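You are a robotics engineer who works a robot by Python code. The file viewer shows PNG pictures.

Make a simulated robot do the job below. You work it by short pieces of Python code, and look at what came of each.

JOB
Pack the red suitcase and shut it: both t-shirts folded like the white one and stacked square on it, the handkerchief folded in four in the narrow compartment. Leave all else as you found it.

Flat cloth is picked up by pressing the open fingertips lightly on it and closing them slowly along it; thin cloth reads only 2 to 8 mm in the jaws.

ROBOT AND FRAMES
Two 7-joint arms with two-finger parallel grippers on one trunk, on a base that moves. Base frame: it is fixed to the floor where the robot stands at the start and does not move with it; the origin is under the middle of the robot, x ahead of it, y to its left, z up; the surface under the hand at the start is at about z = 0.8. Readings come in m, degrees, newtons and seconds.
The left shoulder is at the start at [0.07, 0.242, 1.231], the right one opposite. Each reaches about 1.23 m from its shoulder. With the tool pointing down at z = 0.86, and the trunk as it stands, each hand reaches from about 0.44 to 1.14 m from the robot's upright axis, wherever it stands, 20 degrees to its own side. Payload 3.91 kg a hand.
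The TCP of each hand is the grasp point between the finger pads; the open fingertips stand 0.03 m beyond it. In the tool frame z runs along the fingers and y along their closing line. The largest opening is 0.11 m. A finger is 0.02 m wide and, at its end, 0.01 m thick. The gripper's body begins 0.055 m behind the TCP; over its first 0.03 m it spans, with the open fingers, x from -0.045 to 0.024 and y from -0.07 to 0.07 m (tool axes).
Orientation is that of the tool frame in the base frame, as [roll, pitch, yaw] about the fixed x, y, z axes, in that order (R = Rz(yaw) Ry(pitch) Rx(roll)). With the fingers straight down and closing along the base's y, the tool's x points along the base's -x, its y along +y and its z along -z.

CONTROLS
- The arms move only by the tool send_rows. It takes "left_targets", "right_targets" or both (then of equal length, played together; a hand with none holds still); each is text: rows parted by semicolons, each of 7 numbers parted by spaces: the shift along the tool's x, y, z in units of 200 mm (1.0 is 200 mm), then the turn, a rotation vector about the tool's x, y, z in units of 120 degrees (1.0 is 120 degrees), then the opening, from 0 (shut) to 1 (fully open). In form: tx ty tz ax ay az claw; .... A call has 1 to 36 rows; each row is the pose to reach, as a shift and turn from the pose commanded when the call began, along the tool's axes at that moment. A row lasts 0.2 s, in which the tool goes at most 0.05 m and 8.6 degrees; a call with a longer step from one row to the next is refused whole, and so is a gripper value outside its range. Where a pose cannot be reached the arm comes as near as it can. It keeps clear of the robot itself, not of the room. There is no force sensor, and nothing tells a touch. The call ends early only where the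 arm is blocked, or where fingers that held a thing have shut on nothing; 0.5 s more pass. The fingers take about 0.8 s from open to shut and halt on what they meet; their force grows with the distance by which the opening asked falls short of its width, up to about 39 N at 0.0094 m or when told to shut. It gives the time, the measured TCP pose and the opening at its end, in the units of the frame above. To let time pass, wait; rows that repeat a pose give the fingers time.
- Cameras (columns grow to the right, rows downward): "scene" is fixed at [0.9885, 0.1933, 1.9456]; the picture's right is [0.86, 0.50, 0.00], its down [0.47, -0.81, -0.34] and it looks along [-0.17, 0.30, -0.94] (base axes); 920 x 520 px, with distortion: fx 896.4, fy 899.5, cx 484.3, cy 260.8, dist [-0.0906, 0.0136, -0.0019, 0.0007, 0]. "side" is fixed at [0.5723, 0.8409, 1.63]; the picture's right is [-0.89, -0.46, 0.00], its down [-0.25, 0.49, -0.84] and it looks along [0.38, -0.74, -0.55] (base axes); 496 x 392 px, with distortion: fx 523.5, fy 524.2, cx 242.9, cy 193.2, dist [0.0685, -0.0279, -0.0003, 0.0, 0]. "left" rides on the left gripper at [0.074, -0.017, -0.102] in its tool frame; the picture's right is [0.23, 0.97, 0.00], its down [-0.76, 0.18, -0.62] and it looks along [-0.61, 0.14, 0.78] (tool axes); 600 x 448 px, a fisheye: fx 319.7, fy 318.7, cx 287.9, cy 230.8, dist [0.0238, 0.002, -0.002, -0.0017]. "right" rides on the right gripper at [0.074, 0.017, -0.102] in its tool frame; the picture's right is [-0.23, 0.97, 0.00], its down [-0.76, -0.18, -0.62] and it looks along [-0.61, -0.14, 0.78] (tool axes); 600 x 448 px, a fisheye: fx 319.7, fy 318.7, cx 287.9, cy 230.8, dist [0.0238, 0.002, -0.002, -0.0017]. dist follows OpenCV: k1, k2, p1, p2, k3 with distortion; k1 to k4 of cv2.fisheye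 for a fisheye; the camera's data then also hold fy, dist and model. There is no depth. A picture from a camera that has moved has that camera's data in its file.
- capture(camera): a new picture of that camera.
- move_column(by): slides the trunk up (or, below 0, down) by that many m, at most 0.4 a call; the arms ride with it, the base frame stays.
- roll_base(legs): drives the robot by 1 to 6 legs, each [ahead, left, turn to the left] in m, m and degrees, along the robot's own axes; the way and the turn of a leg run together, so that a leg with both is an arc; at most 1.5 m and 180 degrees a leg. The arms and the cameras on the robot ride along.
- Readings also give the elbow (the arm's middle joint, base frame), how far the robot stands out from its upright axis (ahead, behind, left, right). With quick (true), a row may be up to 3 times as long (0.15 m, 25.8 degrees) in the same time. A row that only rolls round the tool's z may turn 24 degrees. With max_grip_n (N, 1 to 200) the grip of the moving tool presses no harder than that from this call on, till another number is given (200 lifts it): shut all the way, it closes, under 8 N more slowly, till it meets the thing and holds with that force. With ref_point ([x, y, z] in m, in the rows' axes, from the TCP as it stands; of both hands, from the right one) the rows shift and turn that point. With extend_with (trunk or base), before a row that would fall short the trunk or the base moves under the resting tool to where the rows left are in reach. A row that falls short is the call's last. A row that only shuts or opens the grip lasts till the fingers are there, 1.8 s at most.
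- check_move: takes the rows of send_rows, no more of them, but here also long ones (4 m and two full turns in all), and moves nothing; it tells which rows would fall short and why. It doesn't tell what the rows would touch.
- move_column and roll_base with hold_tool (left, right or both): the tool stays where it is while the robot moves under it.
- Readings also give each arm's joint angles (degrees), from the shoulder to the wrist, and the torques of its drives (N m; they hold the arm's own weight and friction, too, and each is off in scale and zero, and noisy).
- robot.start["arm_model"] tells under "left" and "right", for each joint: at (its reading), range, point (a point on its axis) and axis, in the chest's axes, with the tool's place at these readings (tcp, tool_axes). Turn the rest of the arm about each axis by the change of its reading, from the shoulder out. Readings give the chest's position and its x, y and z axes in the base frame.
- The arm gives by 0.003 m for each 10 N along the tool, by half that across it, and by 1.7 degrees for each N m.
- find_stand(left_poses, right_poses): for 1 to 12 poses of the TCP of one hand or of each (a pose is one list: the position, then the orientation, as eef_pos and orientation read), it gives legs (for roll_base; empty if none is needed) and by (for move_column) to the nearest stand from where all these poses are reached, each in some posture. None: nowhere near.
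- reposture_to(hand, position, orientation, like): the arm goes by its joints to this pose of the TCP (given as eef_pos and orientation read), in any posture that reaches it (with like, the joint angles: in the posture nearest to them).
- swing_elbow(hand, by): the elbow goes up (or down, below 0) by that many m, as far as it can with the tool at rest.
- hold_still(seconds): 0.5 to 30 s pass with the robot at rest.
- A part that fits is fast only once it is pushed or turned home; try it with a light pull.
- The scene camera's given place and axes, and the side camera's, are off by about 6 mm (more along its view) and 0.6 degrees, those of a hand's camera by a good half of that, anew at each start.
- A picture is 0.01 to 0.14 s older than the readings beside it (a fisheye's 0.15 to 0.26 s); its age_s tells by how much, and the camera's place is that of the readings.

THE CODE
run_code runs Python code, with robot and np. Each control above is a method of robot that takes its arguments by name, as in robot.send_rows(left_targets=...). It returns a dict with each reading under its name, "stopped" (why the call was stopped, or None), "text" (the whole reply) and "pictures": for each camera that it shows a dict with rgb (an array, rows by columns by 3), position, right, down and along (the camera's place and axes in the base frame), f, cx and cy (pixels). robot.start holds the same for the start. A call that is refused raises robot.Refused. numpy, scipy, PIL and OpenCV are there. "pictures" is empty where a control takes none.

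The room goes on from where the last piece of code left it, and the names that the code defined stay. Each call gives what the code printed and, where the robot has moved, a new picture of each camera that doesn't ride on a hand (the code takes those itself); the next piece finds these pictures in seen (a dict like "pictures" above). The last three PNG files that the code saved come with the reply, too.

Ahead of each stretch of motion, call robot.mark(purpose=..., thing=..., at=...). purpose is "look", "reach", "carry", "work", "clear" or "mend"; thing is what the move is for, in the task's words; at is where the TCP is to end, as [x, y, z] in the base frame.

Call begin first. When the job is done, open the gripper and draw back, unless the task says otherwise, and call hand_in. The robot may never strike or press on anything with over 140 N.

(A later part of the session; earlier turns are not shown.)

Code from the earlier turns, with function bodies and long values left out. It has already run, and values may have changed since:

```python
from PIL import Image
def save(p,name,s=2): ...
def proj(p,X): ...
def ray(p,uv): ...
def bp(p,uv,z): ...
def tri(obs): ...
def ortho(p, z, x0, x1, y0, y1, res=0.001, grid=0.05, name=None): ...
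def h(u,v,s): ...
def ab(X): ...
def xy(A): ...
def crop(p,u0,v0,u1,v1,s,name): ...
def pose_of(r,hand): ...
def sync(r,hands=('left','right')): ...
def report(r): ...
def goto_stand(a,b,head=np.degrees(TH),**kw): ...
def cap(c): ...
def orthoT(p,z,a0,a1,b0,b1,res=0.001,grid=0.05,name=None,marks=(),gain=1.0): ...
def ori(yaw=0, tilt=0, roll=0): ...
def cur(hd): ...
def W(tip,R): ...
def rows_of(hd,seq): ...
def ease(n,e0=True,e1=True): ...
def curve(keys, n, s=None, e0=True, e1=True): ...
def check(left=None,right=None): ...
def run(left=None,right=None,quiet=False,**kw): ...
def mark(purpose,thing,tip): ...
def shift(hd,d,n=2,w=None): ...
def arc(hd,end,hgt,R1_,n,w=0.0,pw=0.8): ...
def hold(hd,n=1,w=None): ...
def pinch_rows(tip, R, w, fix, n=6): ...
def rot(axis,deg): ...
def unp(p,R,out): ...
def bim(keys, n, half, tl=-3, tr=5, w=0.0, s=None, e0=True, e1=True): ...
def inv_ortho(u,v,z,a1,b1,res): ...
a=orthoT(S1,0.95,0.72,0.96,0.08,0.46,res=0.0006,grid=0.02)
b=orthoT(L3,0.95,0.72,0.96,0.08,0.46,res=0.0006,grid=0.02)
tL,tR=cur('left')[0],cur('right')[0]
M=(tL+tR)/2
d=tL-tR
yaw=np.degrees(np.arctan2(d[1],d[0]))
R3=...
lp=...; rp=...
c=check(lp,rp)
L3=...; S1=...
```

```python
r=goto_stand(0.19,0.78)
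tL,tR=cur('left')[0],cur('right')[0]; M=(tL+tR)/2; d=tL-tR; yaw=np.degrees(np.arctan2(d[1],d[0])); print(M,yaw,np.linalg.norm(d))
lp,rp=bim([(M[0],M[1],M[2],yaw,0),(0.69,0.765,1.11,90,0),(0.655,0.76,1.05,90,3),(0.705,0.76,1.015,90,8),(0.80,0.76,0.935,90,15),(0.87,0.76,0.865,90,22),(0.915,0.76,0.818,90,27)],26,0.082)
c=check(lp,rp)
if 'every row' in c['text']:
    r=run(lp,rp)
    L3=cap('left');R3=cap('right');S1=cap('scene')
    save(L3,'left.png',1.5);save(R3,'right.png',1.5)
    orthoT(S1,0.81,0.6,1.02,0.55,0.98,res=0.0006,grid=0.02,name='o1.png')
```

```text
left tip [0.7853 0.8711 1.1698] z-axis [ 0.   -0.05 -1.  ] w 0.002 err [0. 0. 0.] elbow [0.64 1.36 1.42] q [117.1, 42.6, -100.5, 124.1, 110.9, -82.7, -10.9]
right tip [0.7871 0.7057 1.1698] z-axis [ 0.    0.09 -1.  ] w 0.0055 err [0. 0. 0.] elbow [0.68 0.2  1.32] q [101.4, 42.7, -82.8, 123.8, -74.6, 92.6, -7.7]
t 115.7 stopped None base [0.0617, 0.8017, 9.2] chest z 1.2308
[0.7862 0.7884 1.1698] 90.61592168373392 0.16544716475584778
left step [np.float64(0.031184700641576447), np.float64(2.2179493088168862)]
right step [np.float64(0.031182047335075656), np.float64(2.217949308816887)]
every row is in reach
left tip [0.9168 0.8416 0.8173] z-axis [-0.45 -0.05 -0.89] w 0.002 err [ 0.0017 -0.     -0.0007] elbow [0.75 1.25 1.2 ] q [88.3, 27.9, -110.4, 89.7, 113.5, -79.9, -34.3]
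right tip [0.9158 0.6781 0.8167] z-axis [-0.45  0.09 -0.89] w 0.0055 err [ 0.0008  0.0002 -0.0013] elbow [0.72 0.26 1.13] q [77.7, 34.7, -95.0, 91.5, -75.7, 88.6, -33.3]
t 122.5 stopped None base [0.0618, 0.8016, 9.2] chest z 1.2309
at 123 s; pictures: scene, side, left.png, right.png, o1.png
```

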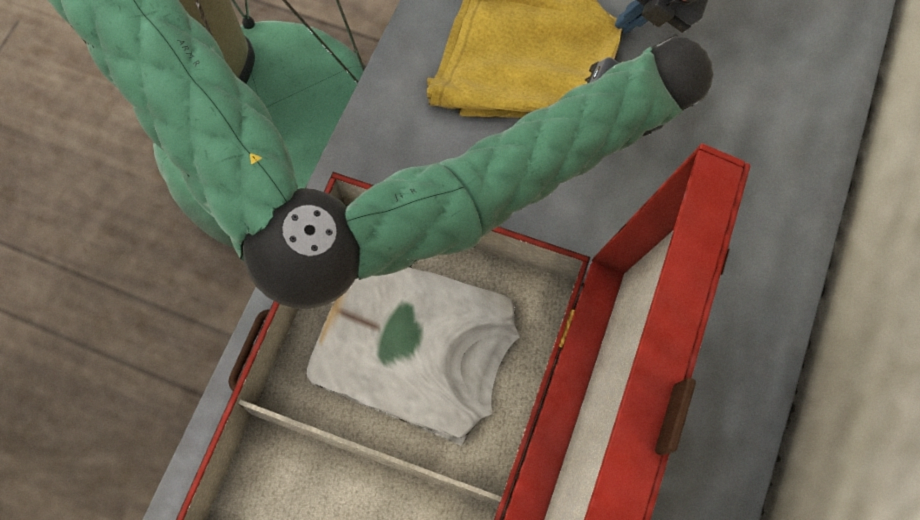

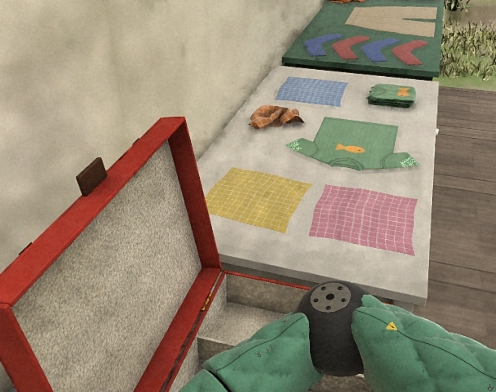

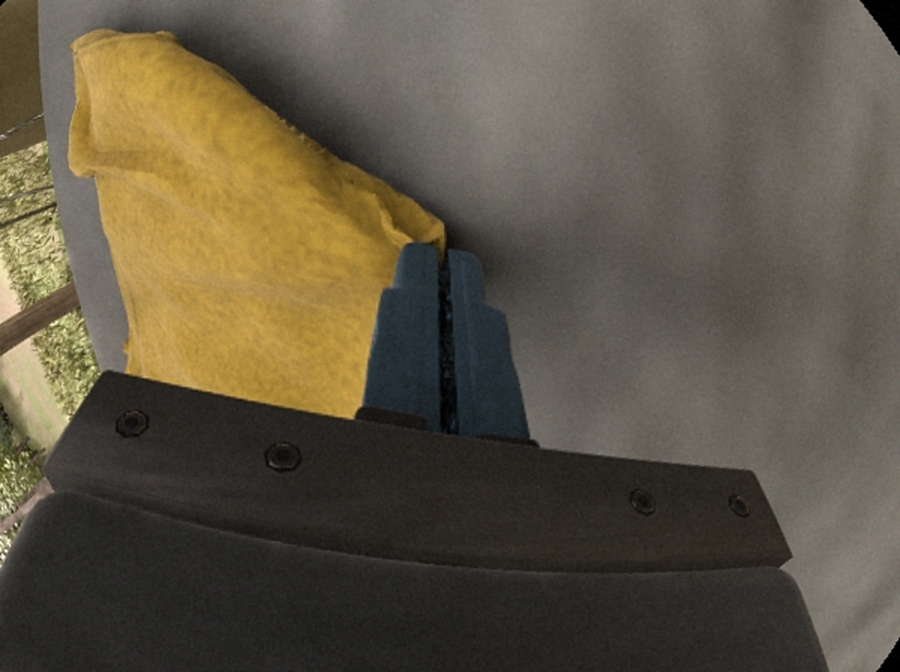

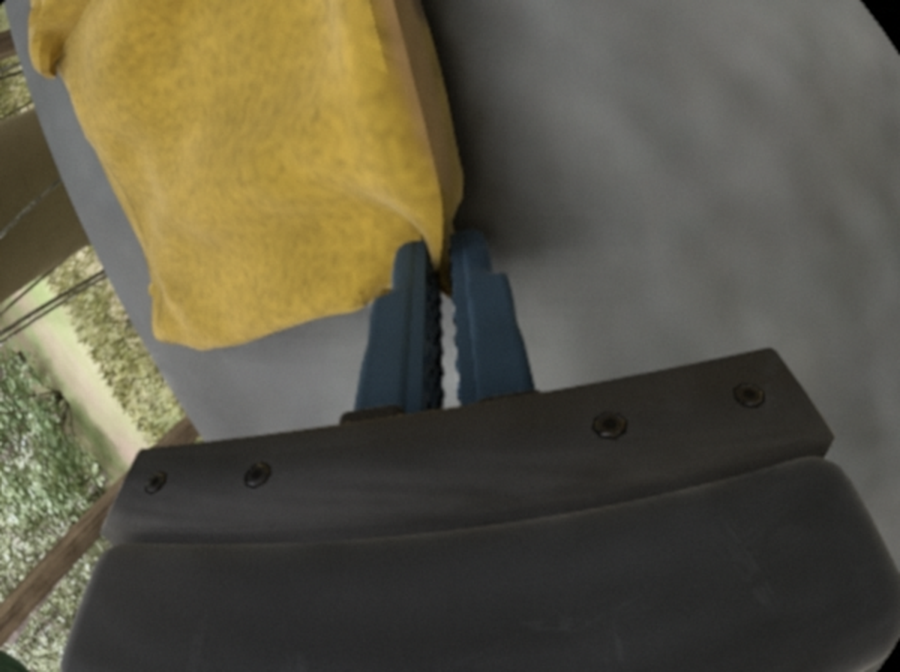

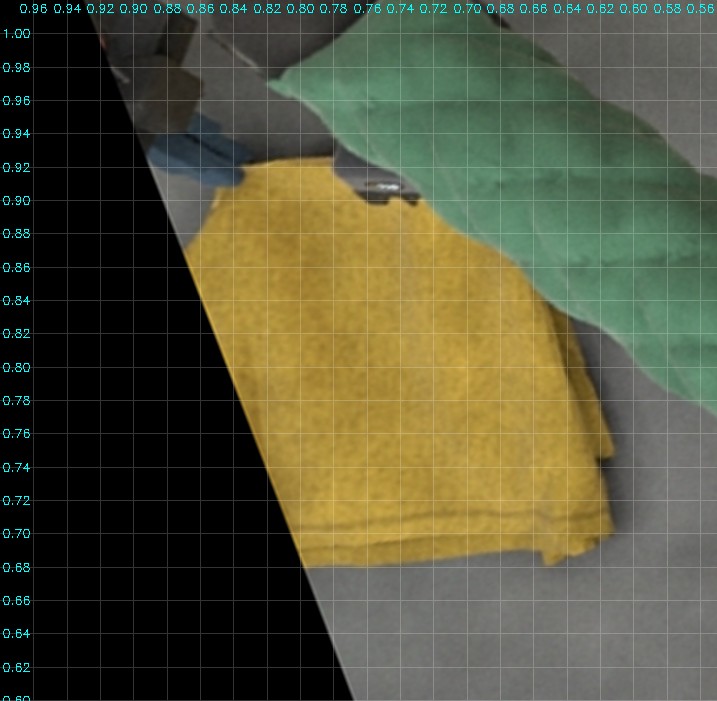

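```python
mark('mend','yellow t-shirt, open the half fold',[0.72,0.87,0.93])
Rl=cur('left')[1];Rr=cur('right')[1]
lp=curve([cur('left'),([0.922,0.842,0.822],Rl,0.024),([0.935,0.842,0.85],Rl,0.034),([0.90,0.85,0.92],rot('b',12)@ori(-90,-3),0.036),([0.745,0.865,0.95],ori(-90,-3),0.036)],15,s=[0,0.18,0.32,0.55,1],e0=False)
rp=curve([cur('right'),([0.922,0.678,0.822],Rr,0.024),([0.935,0.678,0.85],Rr,0.034),([0.90,0.66,0.92],rot('b',12)@ori(-90,3),0.036),([0.745,0.63,0.95],ori(-90,3),0.036)],15,s=[0,0.18,0.32,0.55,1],e0=False)
c=check(lp,rp)
r=run(lp,rp)
L3=cap('left');R3=cap('right');S1=cap('scene')
save(L3,'left.png',1.5);save(R3,'right.png',1.5)
a=orthoT(L3,0.812,0.62,0.98,0.56,0.98,res=0.0006,grid=0.02)
b=orthoT(R3,0.812,0.62,0.98,0.56,0.98,res=0.0006,grid=0.02)
Image.fromarray(np.hstack([a,b])).save('o1.png')
```

```text
left step [np.float64(0.032530738212462364), np.float64(5.215109464919557)]
right step [np.float64(0.033210187128716484), np.float64(5.260999017304804)]
every row is in reach
left tip [0.7461 0.865  0.9503] z-axis [-0.   -0.06 -1.  ] w 0.0339 err [0.001  0.0002 0.0003] elbow [0.68 1.35 1.32] q [103.8, 40.8, -113.1, 131.1, 88.3, -69.4, -1.7]
right tip [0.7454 0.6301 0.9496] z-axis [ 0.    0.05 -1.  ] w 0.0343 err [ 0.0003  0.0001 -0.0004] elbow [0.62 0.13 1.21] q [86.8, 52.6, -94.7, 133.2, -96.5, 83.0, -9.1]
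t 126.8 stopped None base [0.0617, 0.8016, 9.2] chest z 1.2356
at 127 s; pictures: scene, side, left.png, right.png, o1.png
```

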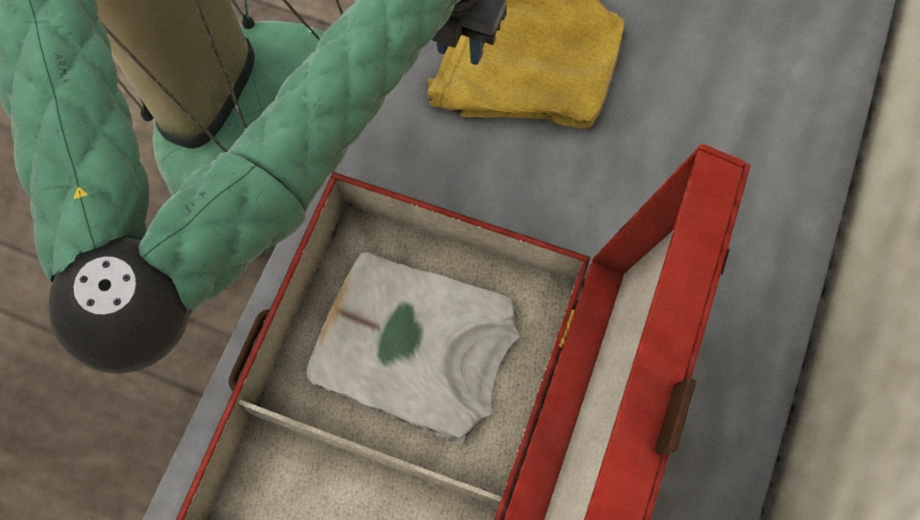

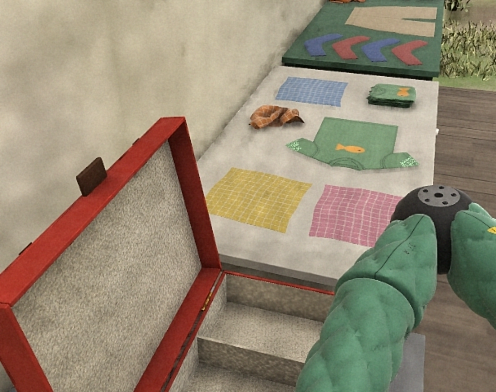

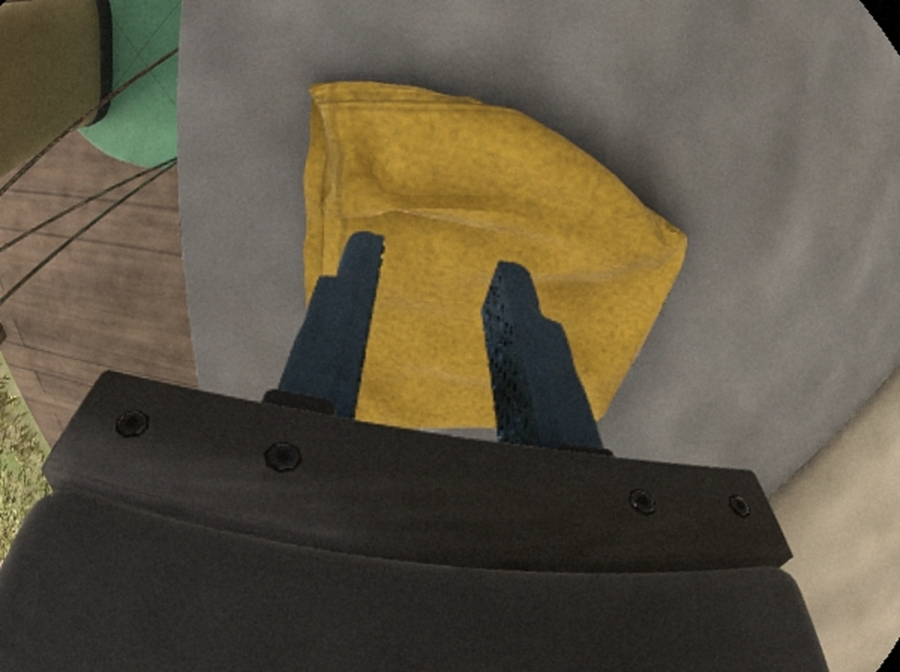

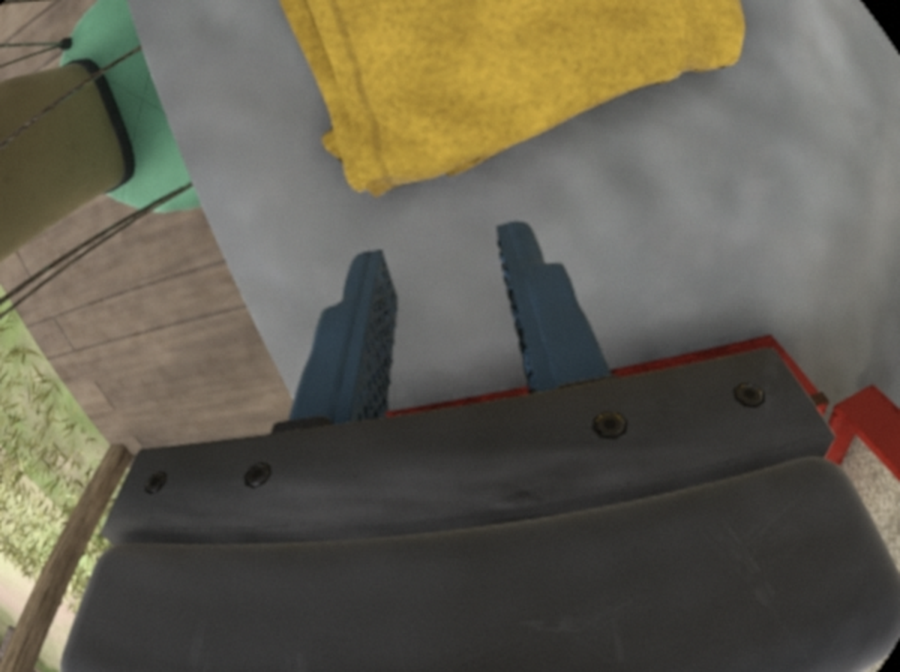

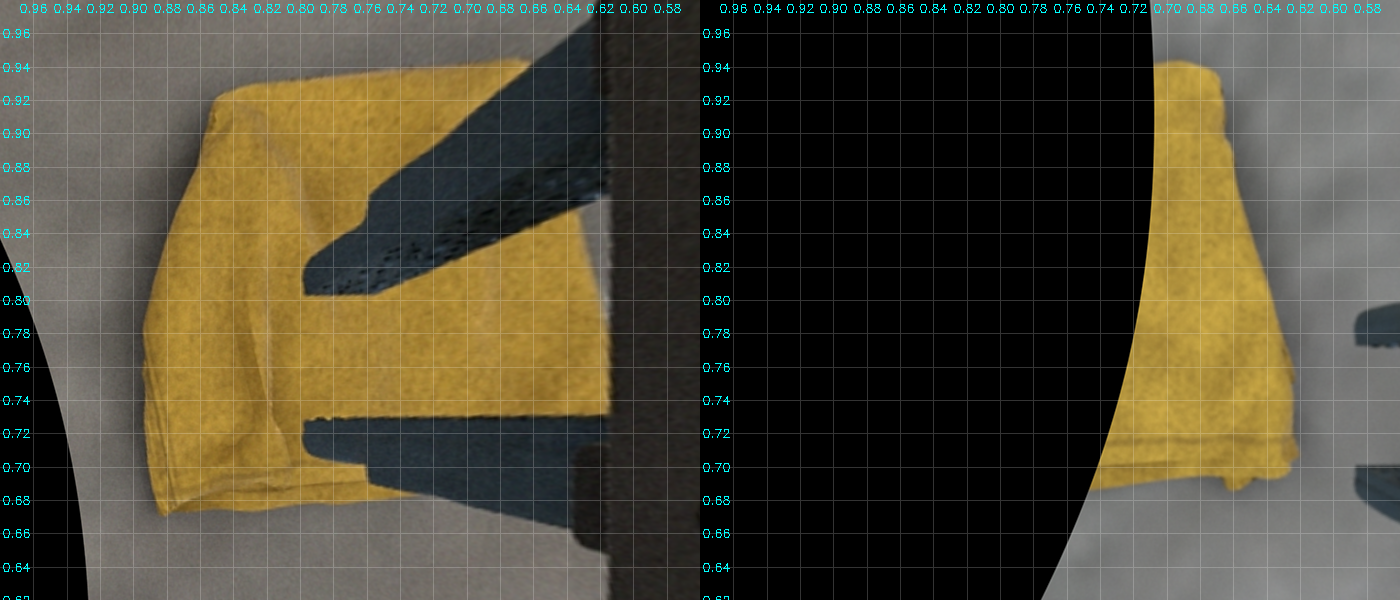

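```python
Rl,Rr=ori(-90,-2),ori(-90,2)
tl,tr=np.array([0.692,0.868,0.800]),np.array([0.711,0.640,0.800])
w=0.034
lp=curve([cur('left'),(tl+[0.003,0,0.03],Rl,w),(tl,Rl,w)],8,e0=False)+[(tl,Rl,w)]+pinch_rows(tl,Rl,w,[0.8,0,0],6)
rp=curve([cur('right'),(tr+[0.003,0,0.03],Rr,w),(tr,Rr,w)],8,e0=False)+[(tr,Rr,w)]+pinch_rows(tr,Rr,w,[0.8,0,0],6)
c=check(lp,rp)
r=run(lp,rp)
LP=arc('left',[1.15,0.866,0.816],0.17,rot('b',18)@ori(-90,-2),26)
RP=arc('right',[1.155,0.648,0.816],0.17,rot('b',18)@ori(-90,-8),26)
c=check(LP,RP)
r=run(LP[:8],RP[:8])
L3=cap('left');R3=cap('right');S1=cap('scene')
save(L3,'left.png',1.5);save(R3,'right.png',1.5);crop(S1,400,0,680,200,4,'c1.png')
```

```text
left step [np.float64(0.026933246038704287), np.float64(0.1972474577134836)]
right step [np.float64(0.025199497936641783), np.float64(0.1989491959376258)]
every row is in reach
left tip [0.7038 0.8685 0.8023] z-axis [ 0.   -0.04 -1.  ] w 0.0035 err [-0.0007  0.0005  0.0029] elbow [0.71 1.33 1.24] q [92.5, 37.8, -121.2, 130.4, 70.5, -64.4, 6.1]
right tip [0.7225 0.6407 0.8042] z-axis [ 0.    0.04 -1.  ] w 0.0027 err [-0.001   0.0002  0.0048] elbow [0.63 0.15 1.14] q [75.8, 49.8, -101.8, 130.3, -112.3, 76.6, -6.5]
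t 130.2 stopped None base [0.0617, 0.8016, 9.2] chest z 1.2352
left step [np.float64(0.03165884435929709), np.float64(0.8643604915794278)]
right step [np.float64(0.030693359396914872), np.float64(0.9878313266830024)]
every row is in reach
left tip [0.788  0.8681 0.9283] z-axis [-0.09 -0.04 -1.  ] w 0.0035 err [ 0.0008  0.0006 -0.0005] elbow [0.7  1.34 1.31] q [101.8, 39.2, -113.5, 123.4, 93.8, -70.2, -9.4]
right tip [0.804  0.6411 0.9275] z-axis [-0.09 -0.01 -1.  ] w 0.0027 err [ 0.0005 -0.0004 -0.0013] elbow [0.66 0.17 1.2 ] q [86.0, 47.0, -95.3, 122.7, -92.7, 86.2, -14.2]
t 133.6 stopped None base [0.0618, 0.8016, 9.2] chest z 1.2352
at 134 s; pictures: scene, side, left.png, right.png, c1.png
```

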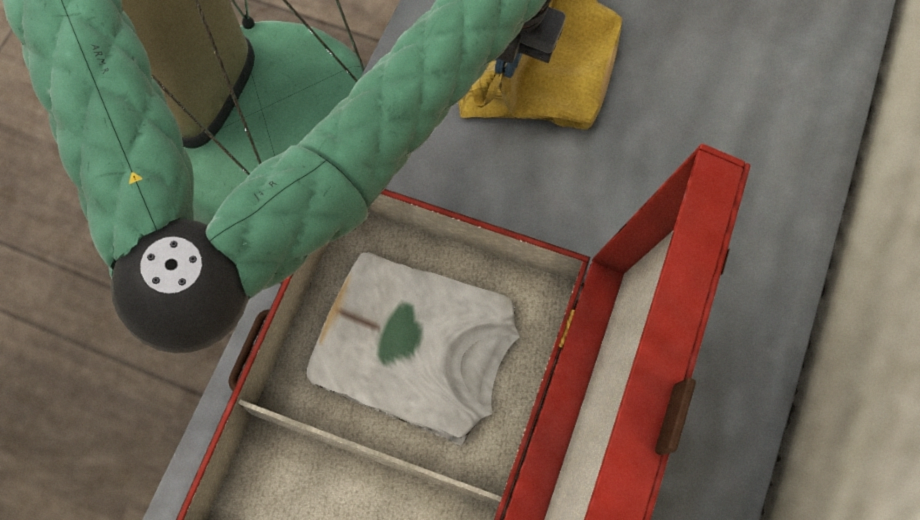

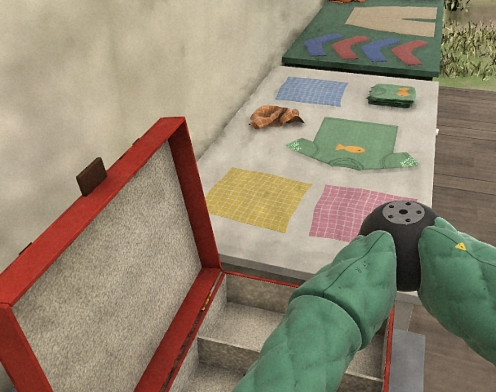

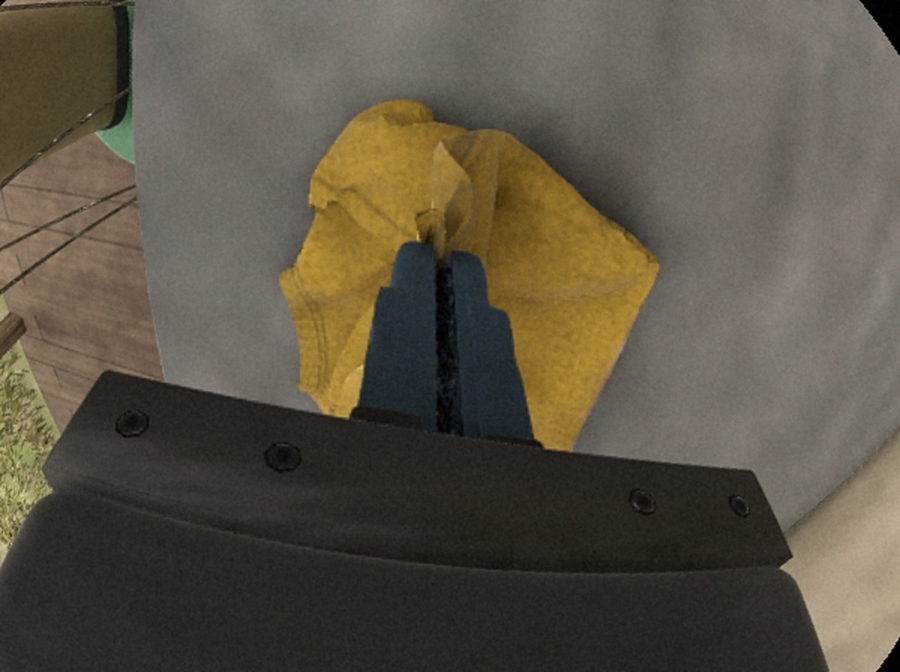

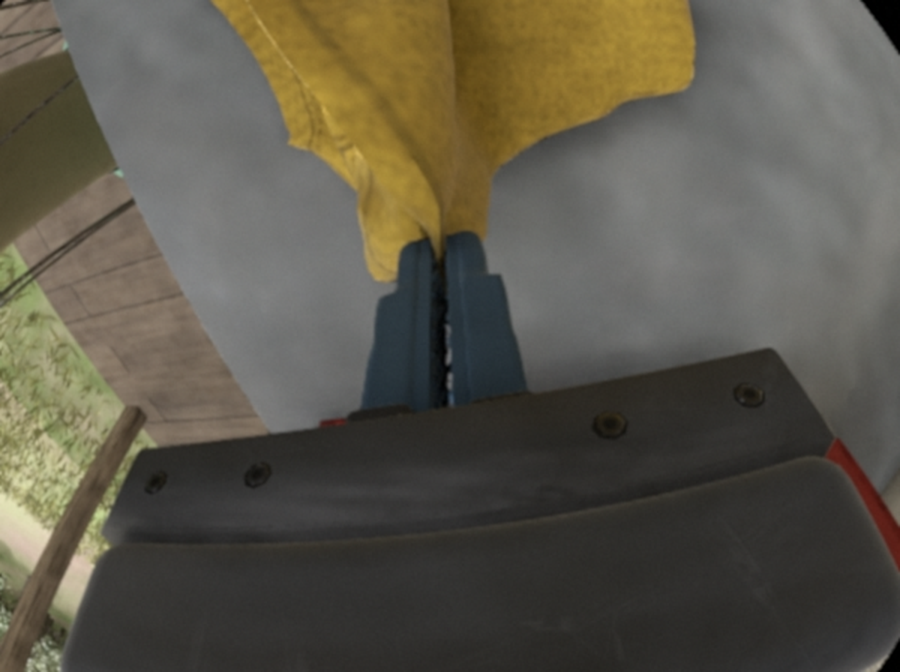

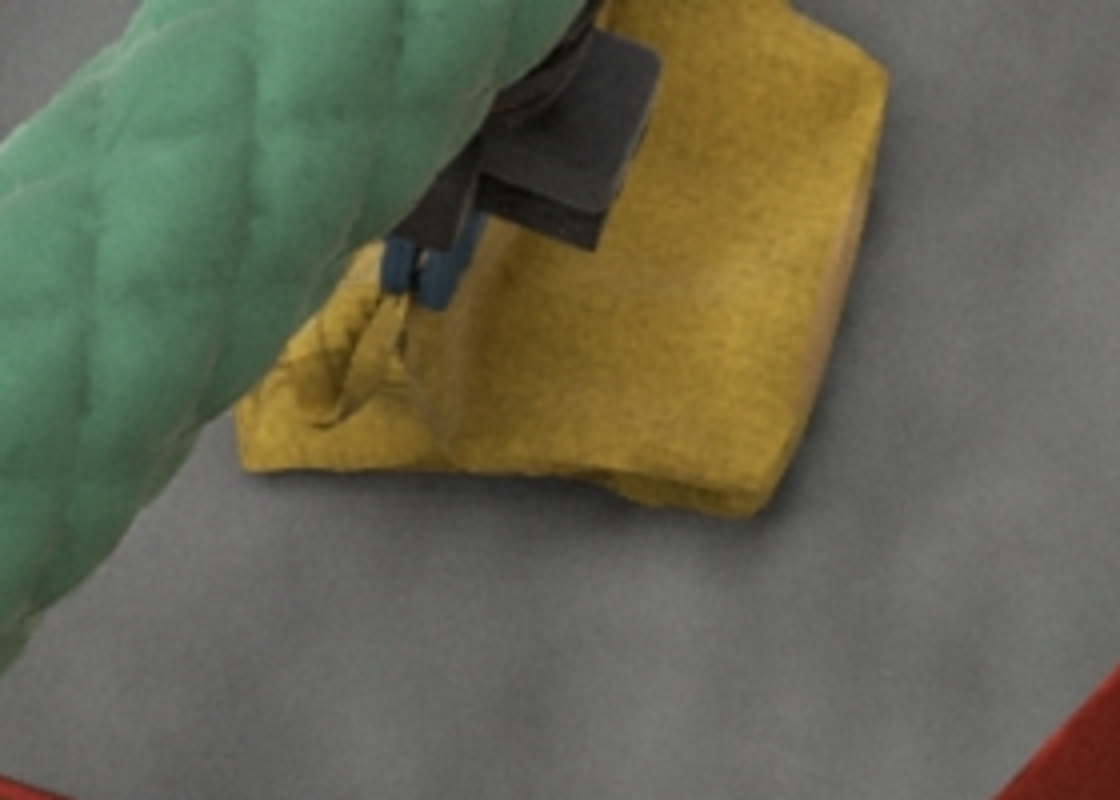

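```python
r=run(LP[8:],RP[8:])
Rl=cur('left')[1];Rr=cur('right')[1]
lp=curve([cur('left'),([1.156,0.866,0.815],Rl,0.0),([1.164,0.866,0.818],Rl,0.022),([1.176,0.866,0.825],Rl,0.026),([1.17,0.87,0.87],rot('b',8)@ori(-90,-2),0.03),([0.98,0.86,1.02],ori(-90,-2),0.03)],16,s=[0,0.08,0.22,0.32,0.48,1],e0=False)
rp=curve([cur('right'),([1.161,0.648,0.815],Rr,0.0),([1.169,0.648,0.818],Rr,0.022),([1.181,0.648,0.825],Rr,0.026),([1.17,0.645,0.87],rot('b',8)@ori(-90,-8),0.03),([0.96,0.60,1.0],ori(-90,-2),0.03)],16,s=[0,0.08,0.22,0.32,0.48,1],e0=False)
c=check(lp,rp)
r=run(lp,rp)
L3=cap('left');R3=cap('right');S1=cap('scene')
save(L3,'left.png',2);save(R3,'right.png',1.5)
a=orthoT(L3,0.808,0.62,1.25,0.56,0.98,res=0.0007,grid=0.02)
b=orthoT(S1,0.808,0.62,1.25,0.56,0.98,res=0.0007,grid=0.02)
Image.fromarray(np.hstack([a,b])).save('o1.png')
```

```text
left tip [1.1509 0.8659 0.8148] z-axis [-0.31 -0.03 -0.95] w 0.0031 err [ 0.0008 -0.0001 -0.0012] elbow [0.79 1.12 1.19] q [85.9, 13.6, -109.1, 49.9, 111.4, -85.1, -56.8]
right tip [1.1558 0.6479 0.8146] z-axis [-0.3  -0.14 -0.94] w 0.0027 err [ 0.0007  0.0001 -0.0014] elbow [0.79 0.43 1.15] q [81.3, 15.3, -98.0, 49.2, -86.8, 95.4, -56.9]
t 138.0 stopped None base [0.0618, 0.8016, 9.2] chest z 1.2356
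left step [np.float64(0.02841957011519626), np.float64(4.583546756050146)]
right step [np.float64(0.029472455119003555), np.float64(4.583546756050147)]
every row is in reach
left tip [0.9794 0.8601 1.021 ] z-axis [-0.   -0.03 -1.  ] w 0.0281 err [-0.0006 -0.0001  0.001 ] elbow [0.72 1.29 1.36] q [106.1, 32.9, -109.9, 100.6, 101.9, -75.1, -26.2]
right tip [0.9599 0.5997 1.0008] z-axis [ 0.   -0.04 -1.  ] w 0.0296 err [-0.     -0.0003  0.0008] elbow [0.68 0.19 1.25] q [92.9, 44.4, -94.5, 105.8, -90.2, 88.7, -28.5]
t 142.5 stopped None base [0.0617, 0.8016, 9.2] chest z 1.235
at 143 s; pictures: scene, side, left.png, right.png, o1.png
```

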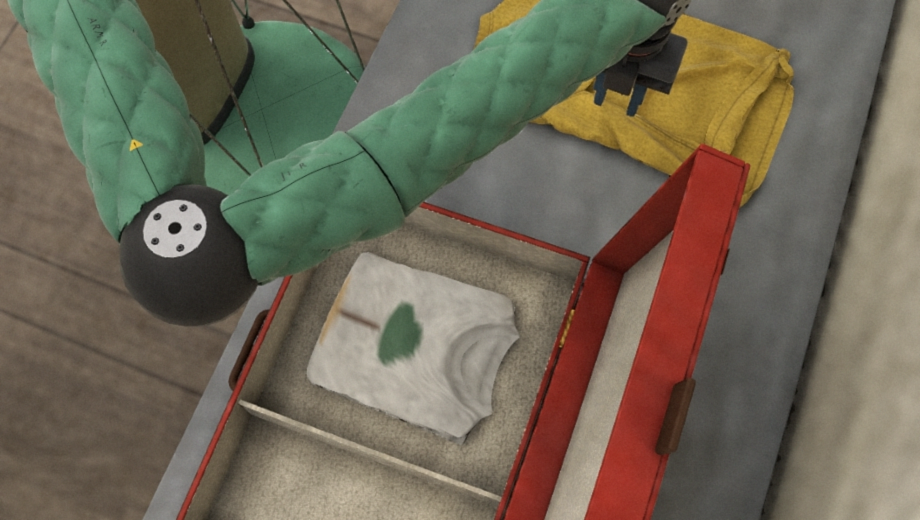

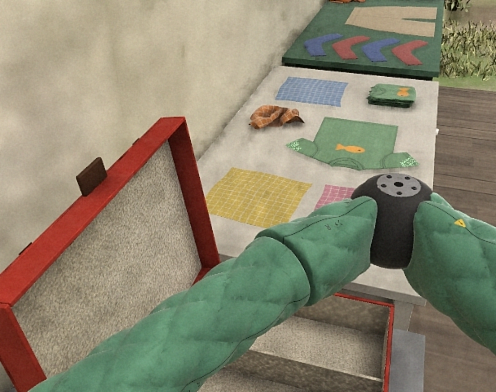

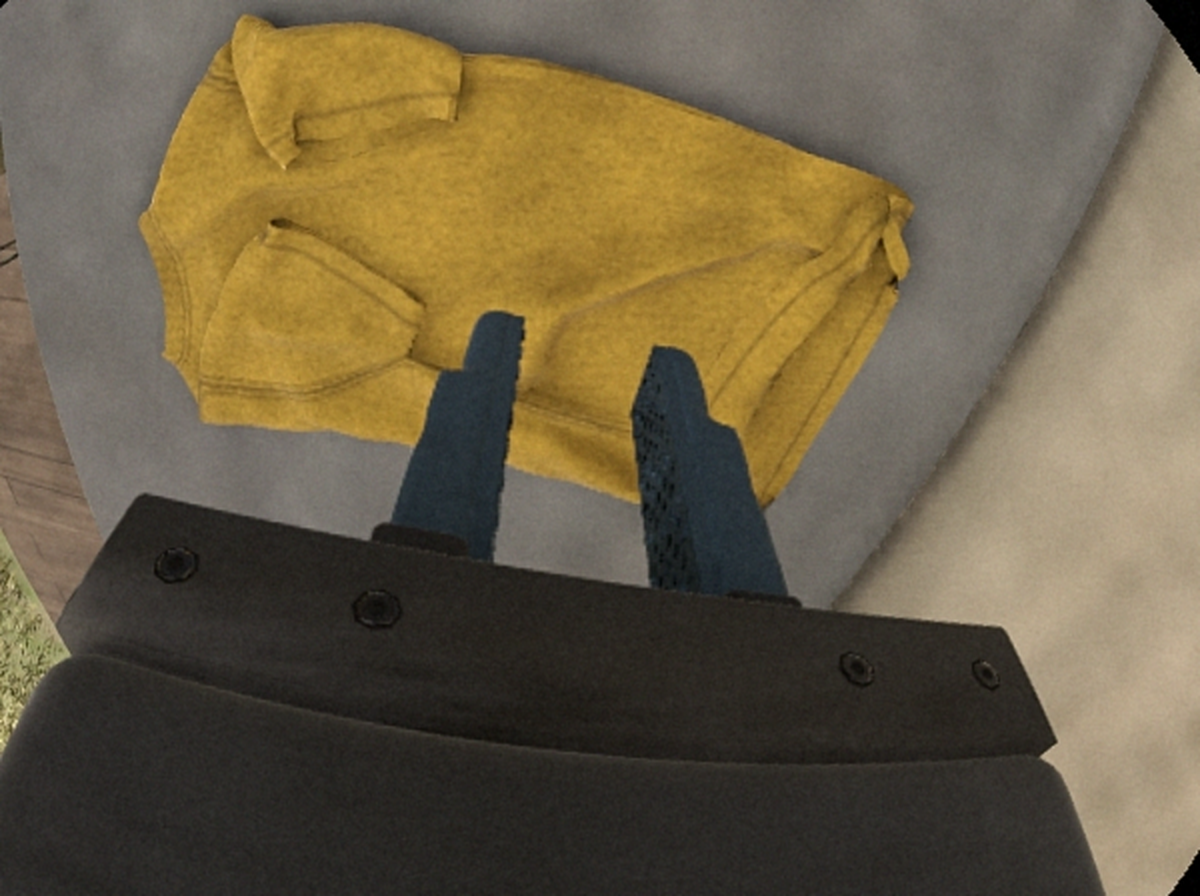

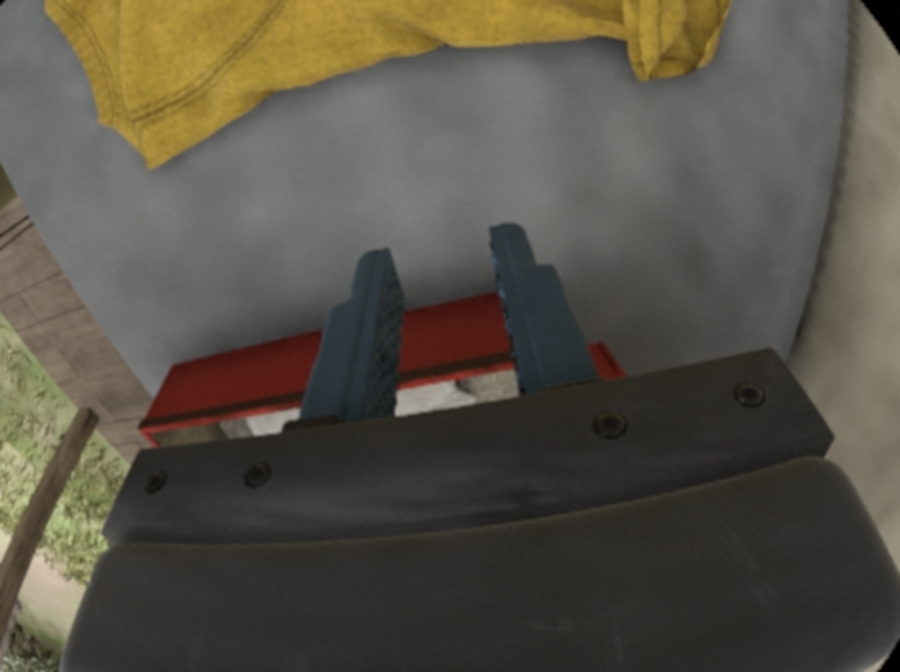

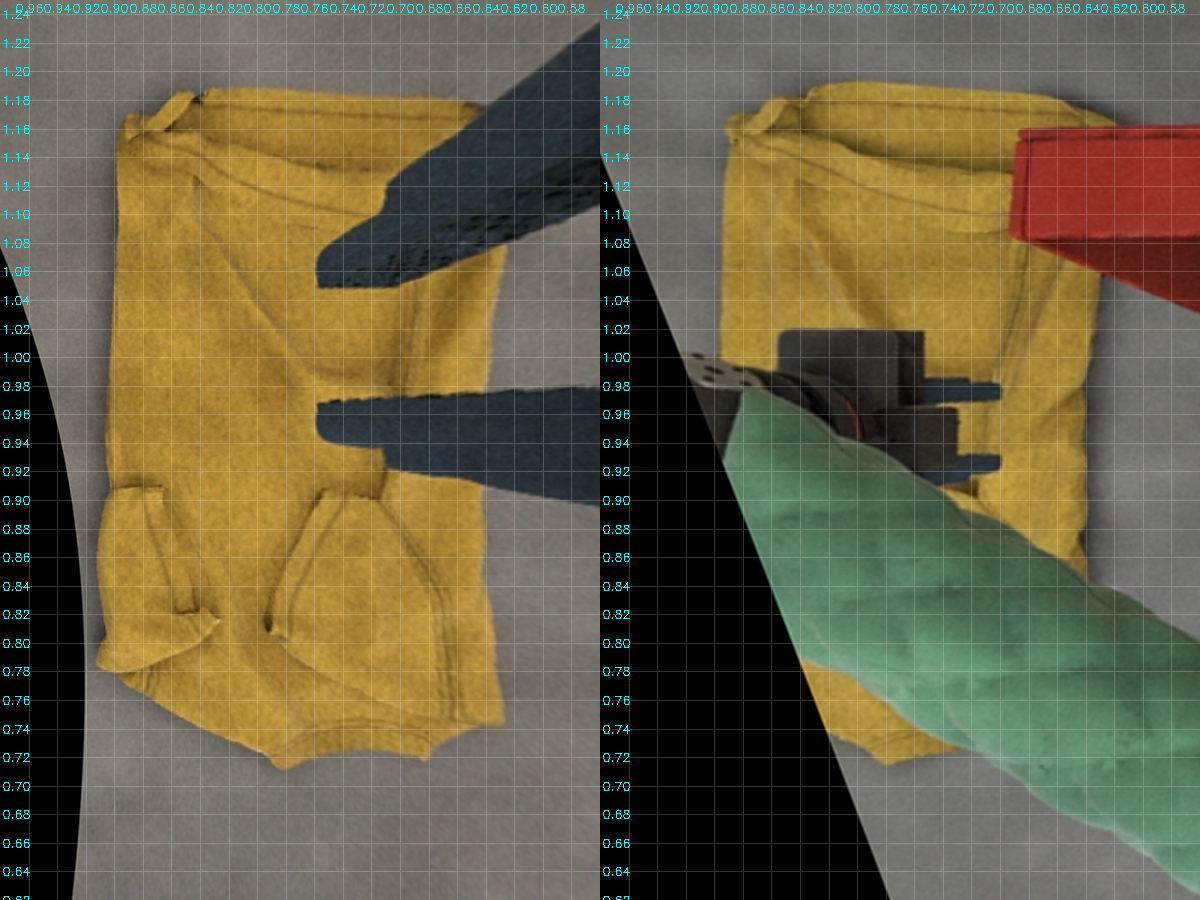

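```python
Rl,Rr=rot('a',-4)@ori(-180,0),rot('a',-6)@ori(0,0)
tl,tr=np.array([1.132,0.885,0.800]),np.array([0.806,0.900,0.801])
mark('mend','yellow t-shirt, refold left side',tl)
wl,wr=0.034,0.04
lp=curve([cur('left'),(tl+[-0.03,0,0.10],ori(-160,0),wl),(tl+[0,0,0.025],Rl,wl),(tl,Rl,wl)],17,s=[0,0.62,0.88,1],e0=False)+[(tl,Rl,wl)]+pinch_rows(tl,Rl,wl,[0,-0.7,0],6)
rp=curve([cur('right'),(tr+[0.01,-0.07,0.11],ori(-20,0),wr),(tr+[0,0,0.03],Rr,wr),(tr,Rr,wr)],17,s=[0,0.62,0.88,1],e0=False)+[(tr,Rr,wr)]+pinch_rows(tr,Rr,wr,[0,-0.7,0],6)
c=check(lp,rp)
if 'every row' in c['text']:
    r=run(lp,rp)
    L3=cap('left');R3=cap('right')
    save(L3,'left.png',1.5);save(R3,'right.png',1.5)
```

```text
left step [np.float64(0.021962064545754334), np.float64(8.532417451581383)]
right step [np.float64(0.04246830856811247), np.float64(8.532417451581388)]
every row is in reach
left tip [1.1319 0.8767 0.8024] z-axis [ 0.   -0.07 -1.  ] w 0.0035 err [-0.0005  0.0025  0.003 ] elbow [0.77 1.21 1.19] q [86.6, 23.5, -107.8, 70.4, 95.9, -67.7, -134.0]
right tip [0.806  0.89   0.8035] z-axis [ 0.   -0.1  -0.99] w 0.0047 err [-0.0005  0.0029  0.0031] elbow [0.79 0.43 1.16] q [83.0, 15.7, -105.3, 106.8, -102.1, 81.7, -86.4]
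t 147.6 stopped None base [0.0617, 0.8016, 9.2] chest z 1.2344
at 148 s; pictures: scene, side, left.png, right.png
```

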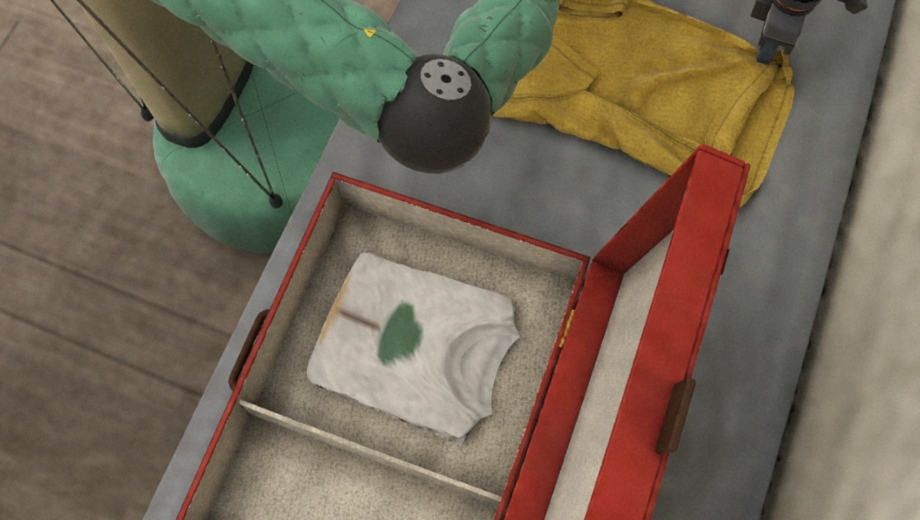

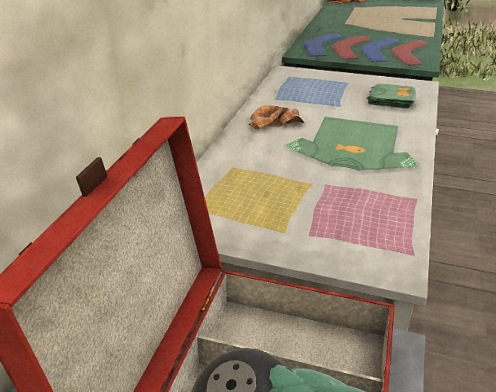

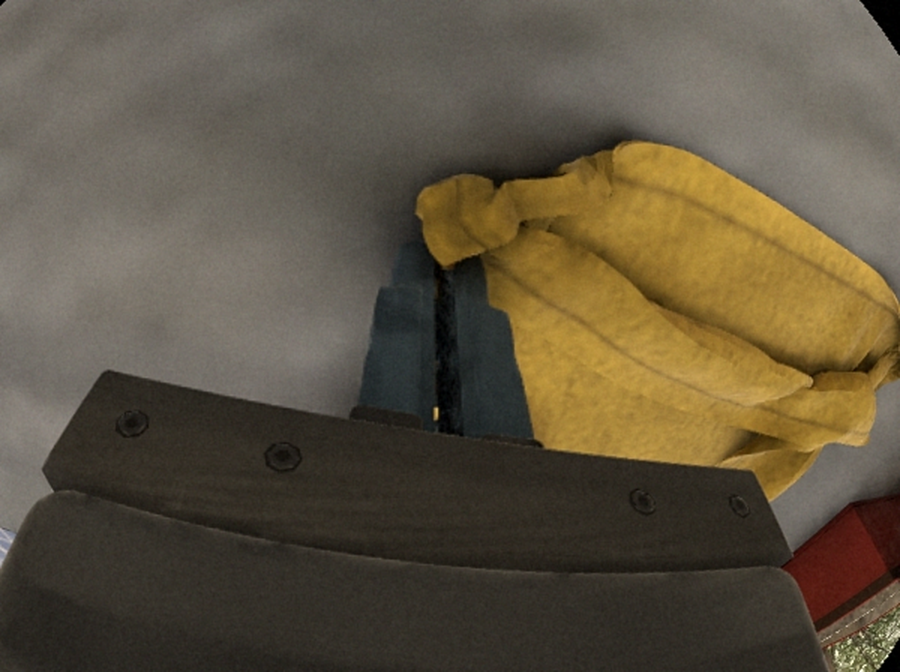

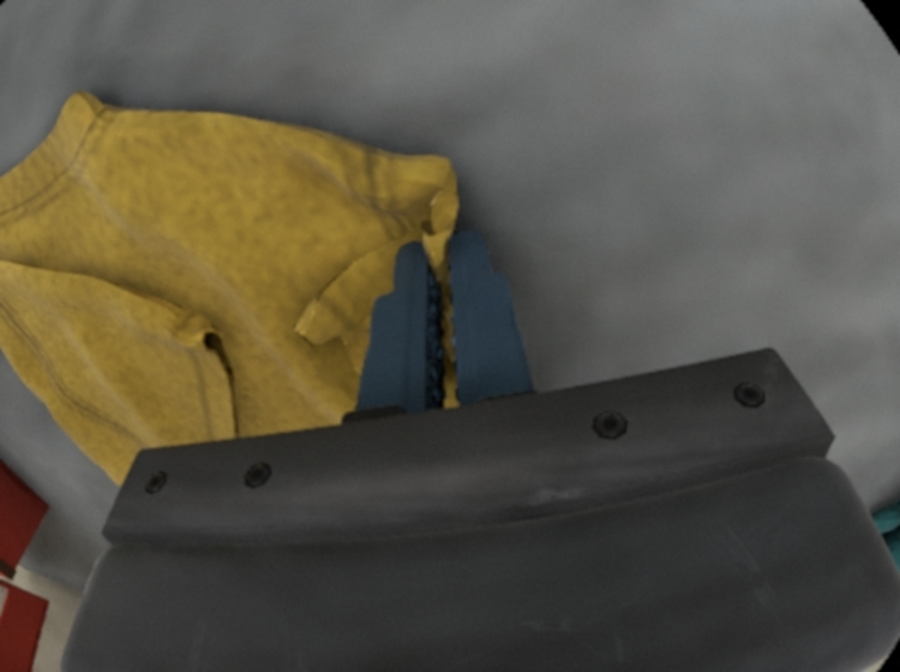

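```python
mark('work','yellow t-shirt, fold left side in',[1.13,0.786,0.825])
lp=arc('left',[1.130,0.784,0.825],0.028,rot('a',38)@ori(-180,0),12)
rp=arc('right',[0.808,0.790,0.829],0.03,rot('a',42)@ori(0,0),12)
c=check(lp,rp)
if 'every row' in c['text']:
    r=run(lp,rp)
    L3=cap('left');R3=cap('right');S1=cap('scene')
    save(L3,'left.png',1.5);save(R3,'right.png',1.5)
    orthoT(S1,0.81,0.66,1.25,0.56,0.98,res=0.0007,grid=0.04,name='o1.png')
```

```text
left step [np.float64(0.01629124046212463), np.float64(4.350694444444447)]
right step [np.float64(0.017692126173822667), np.float64(4.972222222222222)]
every row is in reach
left tip [1.1312 0.7833 0.8245] z-axis [-0.    0.61 -0.79] w 0.0035 err [ 0.0013 -0.0004 -0.0004] elbow [0.8  0.98 1.22] q [90.0, -1.9, -123.3, 53.3, 87.9, -93.9, -125.0]
right tip [0.8083 0.7901 0.8287] z-axis [-0.    0.67 -0.74] w 0.0047 err [ 0.0003  0.0001 -0.0004] elbow [0.64 0.18 1.09] q [68.9, 45.7, -93.4, 118.7, -97.5, 41.0, -112.6]
t 151.7 stopped None base [0.0617, 0.8016, 9.2] chest z 1.2362
at 153 s; pictures: scene, side, left.png, right.png, o1.png
```

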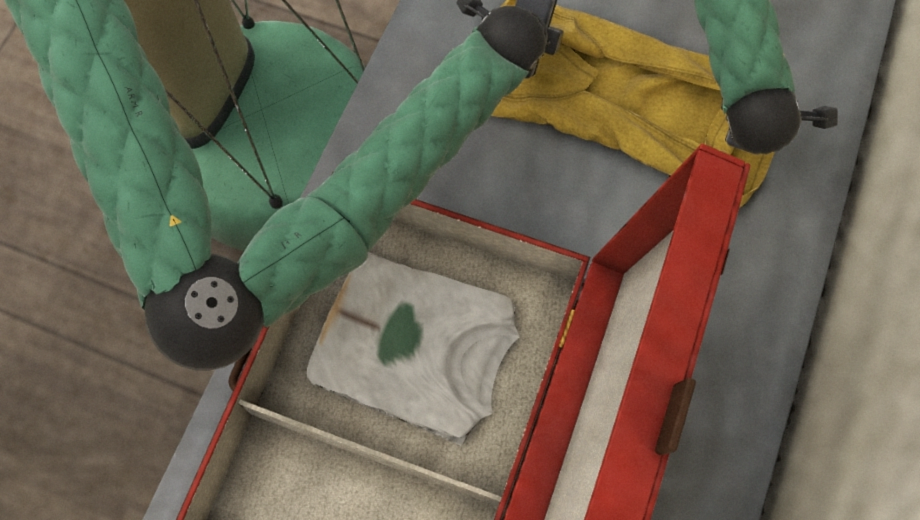

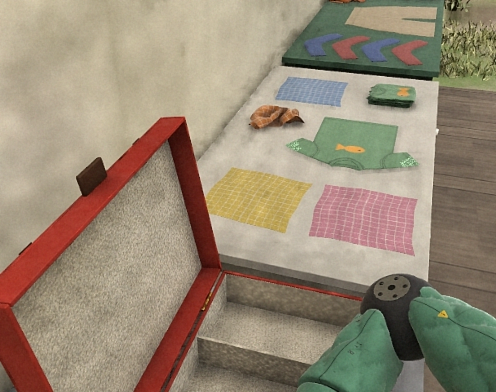

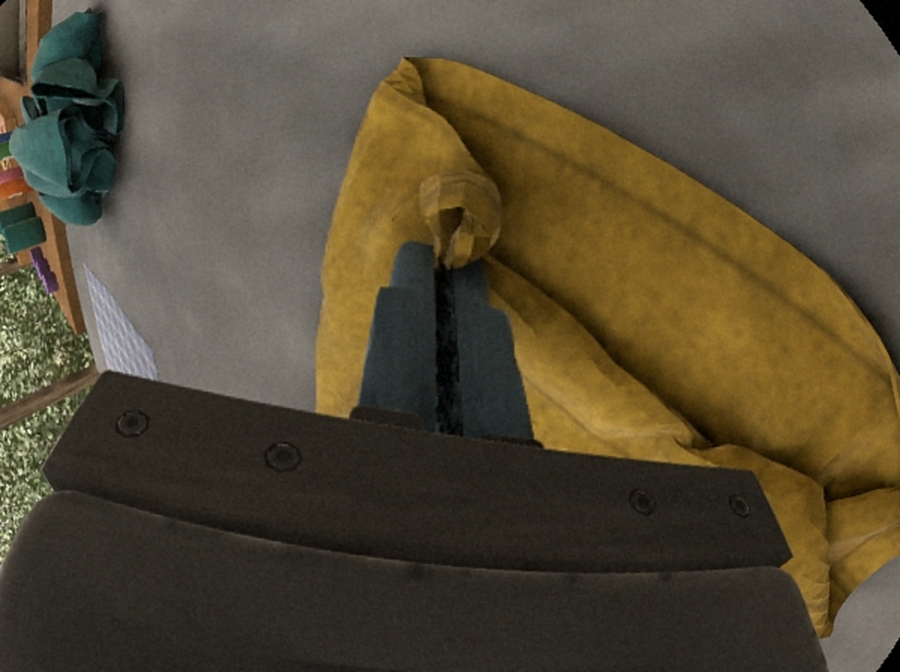

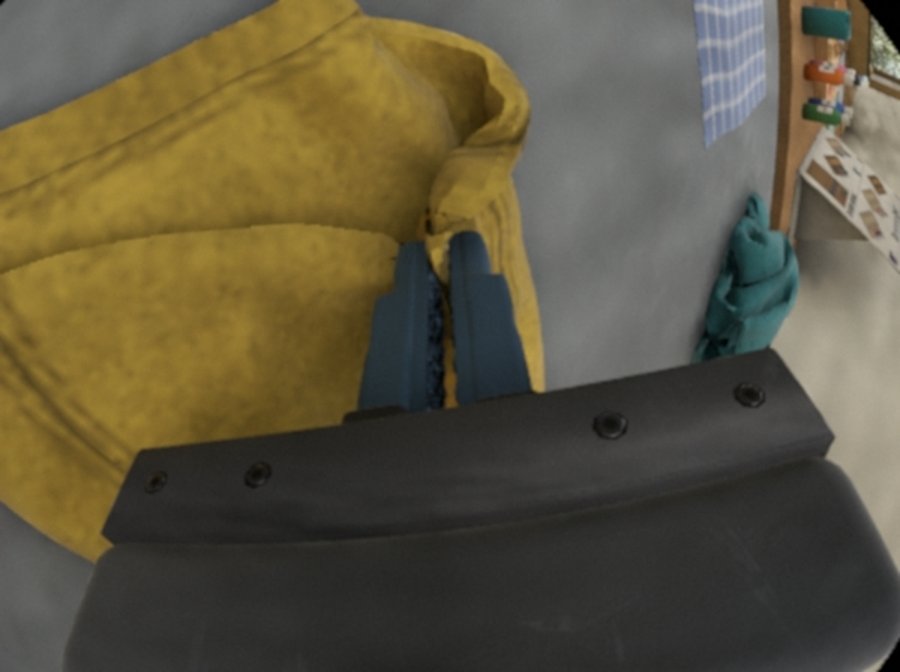

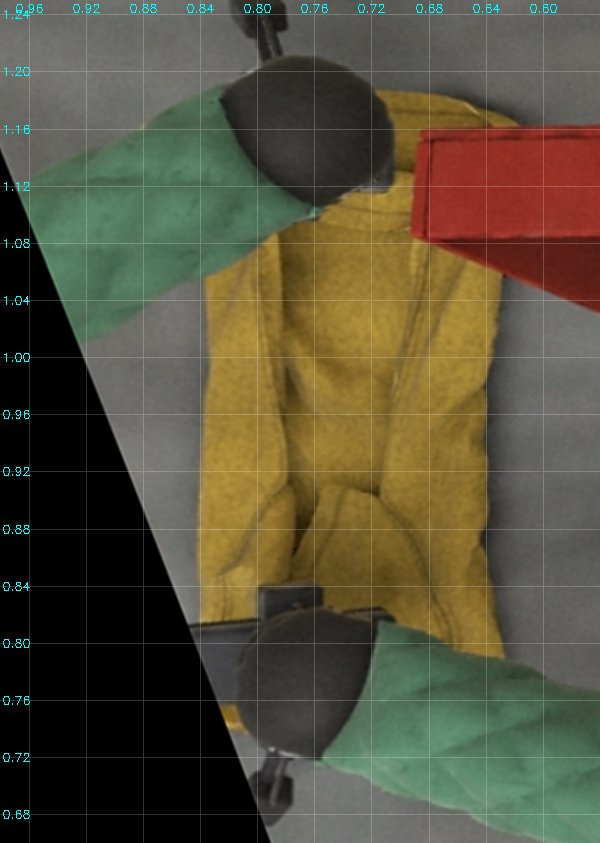

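```python
Rl=cur('left')[1];Rr=cur('right')[1]
mark('clear','yellow t-shirt, left side',[1.10,0.83,0.95])
lp=curve([cur('left'),([1.13,0.764,0.823],Rl,0.0),([1.13,0.757,0.827],Rl,0.022),([1.13,0.747,0.833],Rl,0.025),([1.125,0.735,0.875],rot('a',26)@ori(-175,0),0.036),([1.08,0.84,0.96],ori(-105,-2),0.04)],21,s=[0,0.10,0.2,0.27,0.42,1],e0=False)
rp=curve([cur('right'),([0.808,0.770,0.827],Rr,0.0),([0.808,0.763,0.831],Rr,0.022),([0.808,0.753,0.837],Rr,0.025),([0.815,0.725,0.88],rot('a',28)@ori(-5,0),0.036),([1.02,0.62,0.96],ori(-75,-4),0.04)],21,s=[0,0.10,0.2,0.27,0.42,1],e0=False)
c=check(lp,rp)
if 'every row' in c['text']:
    r=run(lp,rp)
    L3=cap('left');R3=cap('right');S1=cap('scene')
    save(L3,'left.png',2);save(R3,'right.png',1.5)
    a=orthoT(L3,0.81,0.66,1.25,0.56,0.92,res=0.0007,grid=0.04)
    b=orthoT(S1,0.81,0.66,1.25,0.56,0.92,res=0.0007,grid=0.04)
    c=orthoT(R3,0.81,0.66,1.25,0.56,0.92,res=0.0007,grid=0.04)
    Image.fromarray(np.hstack([a,b,c])).save('o1.png')
```

```text
left step [np.float64(0.02009046350082759), np.float64(6.931255315397284)]
right step [np.float64(0.02251694729818067), np.float64(7.046482671505539)]
every row is in reach
left tip [1.0802 0.8406 0.9591] z-axis [-0.01 -0.03 -1.  ] w 0.0386 err [ 0.      0.0007 -0.0009] elbow [0.76 1.23 1.3 ] q [98.3, 25.7, -107.9, 83.4, 100.2, -75.1, -49.9]
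right tip [1.0198 0.6207 0.9591] z-axis [ 0.02 -0.07 -1.  ] w 0.0386 err [-0.0003  0.0007 -0.0009] elbow [0.71 0.23 1.24] q [90.7, 38.5, -96.1, 96.8, -93.7, 86.7, -46.4]
t 157.9 stopped None base [0.0617, 0.8016, 9.2] chest z 1.2362
at 158 s; pictures: scene, side, left.png, right.png, o1.png
```

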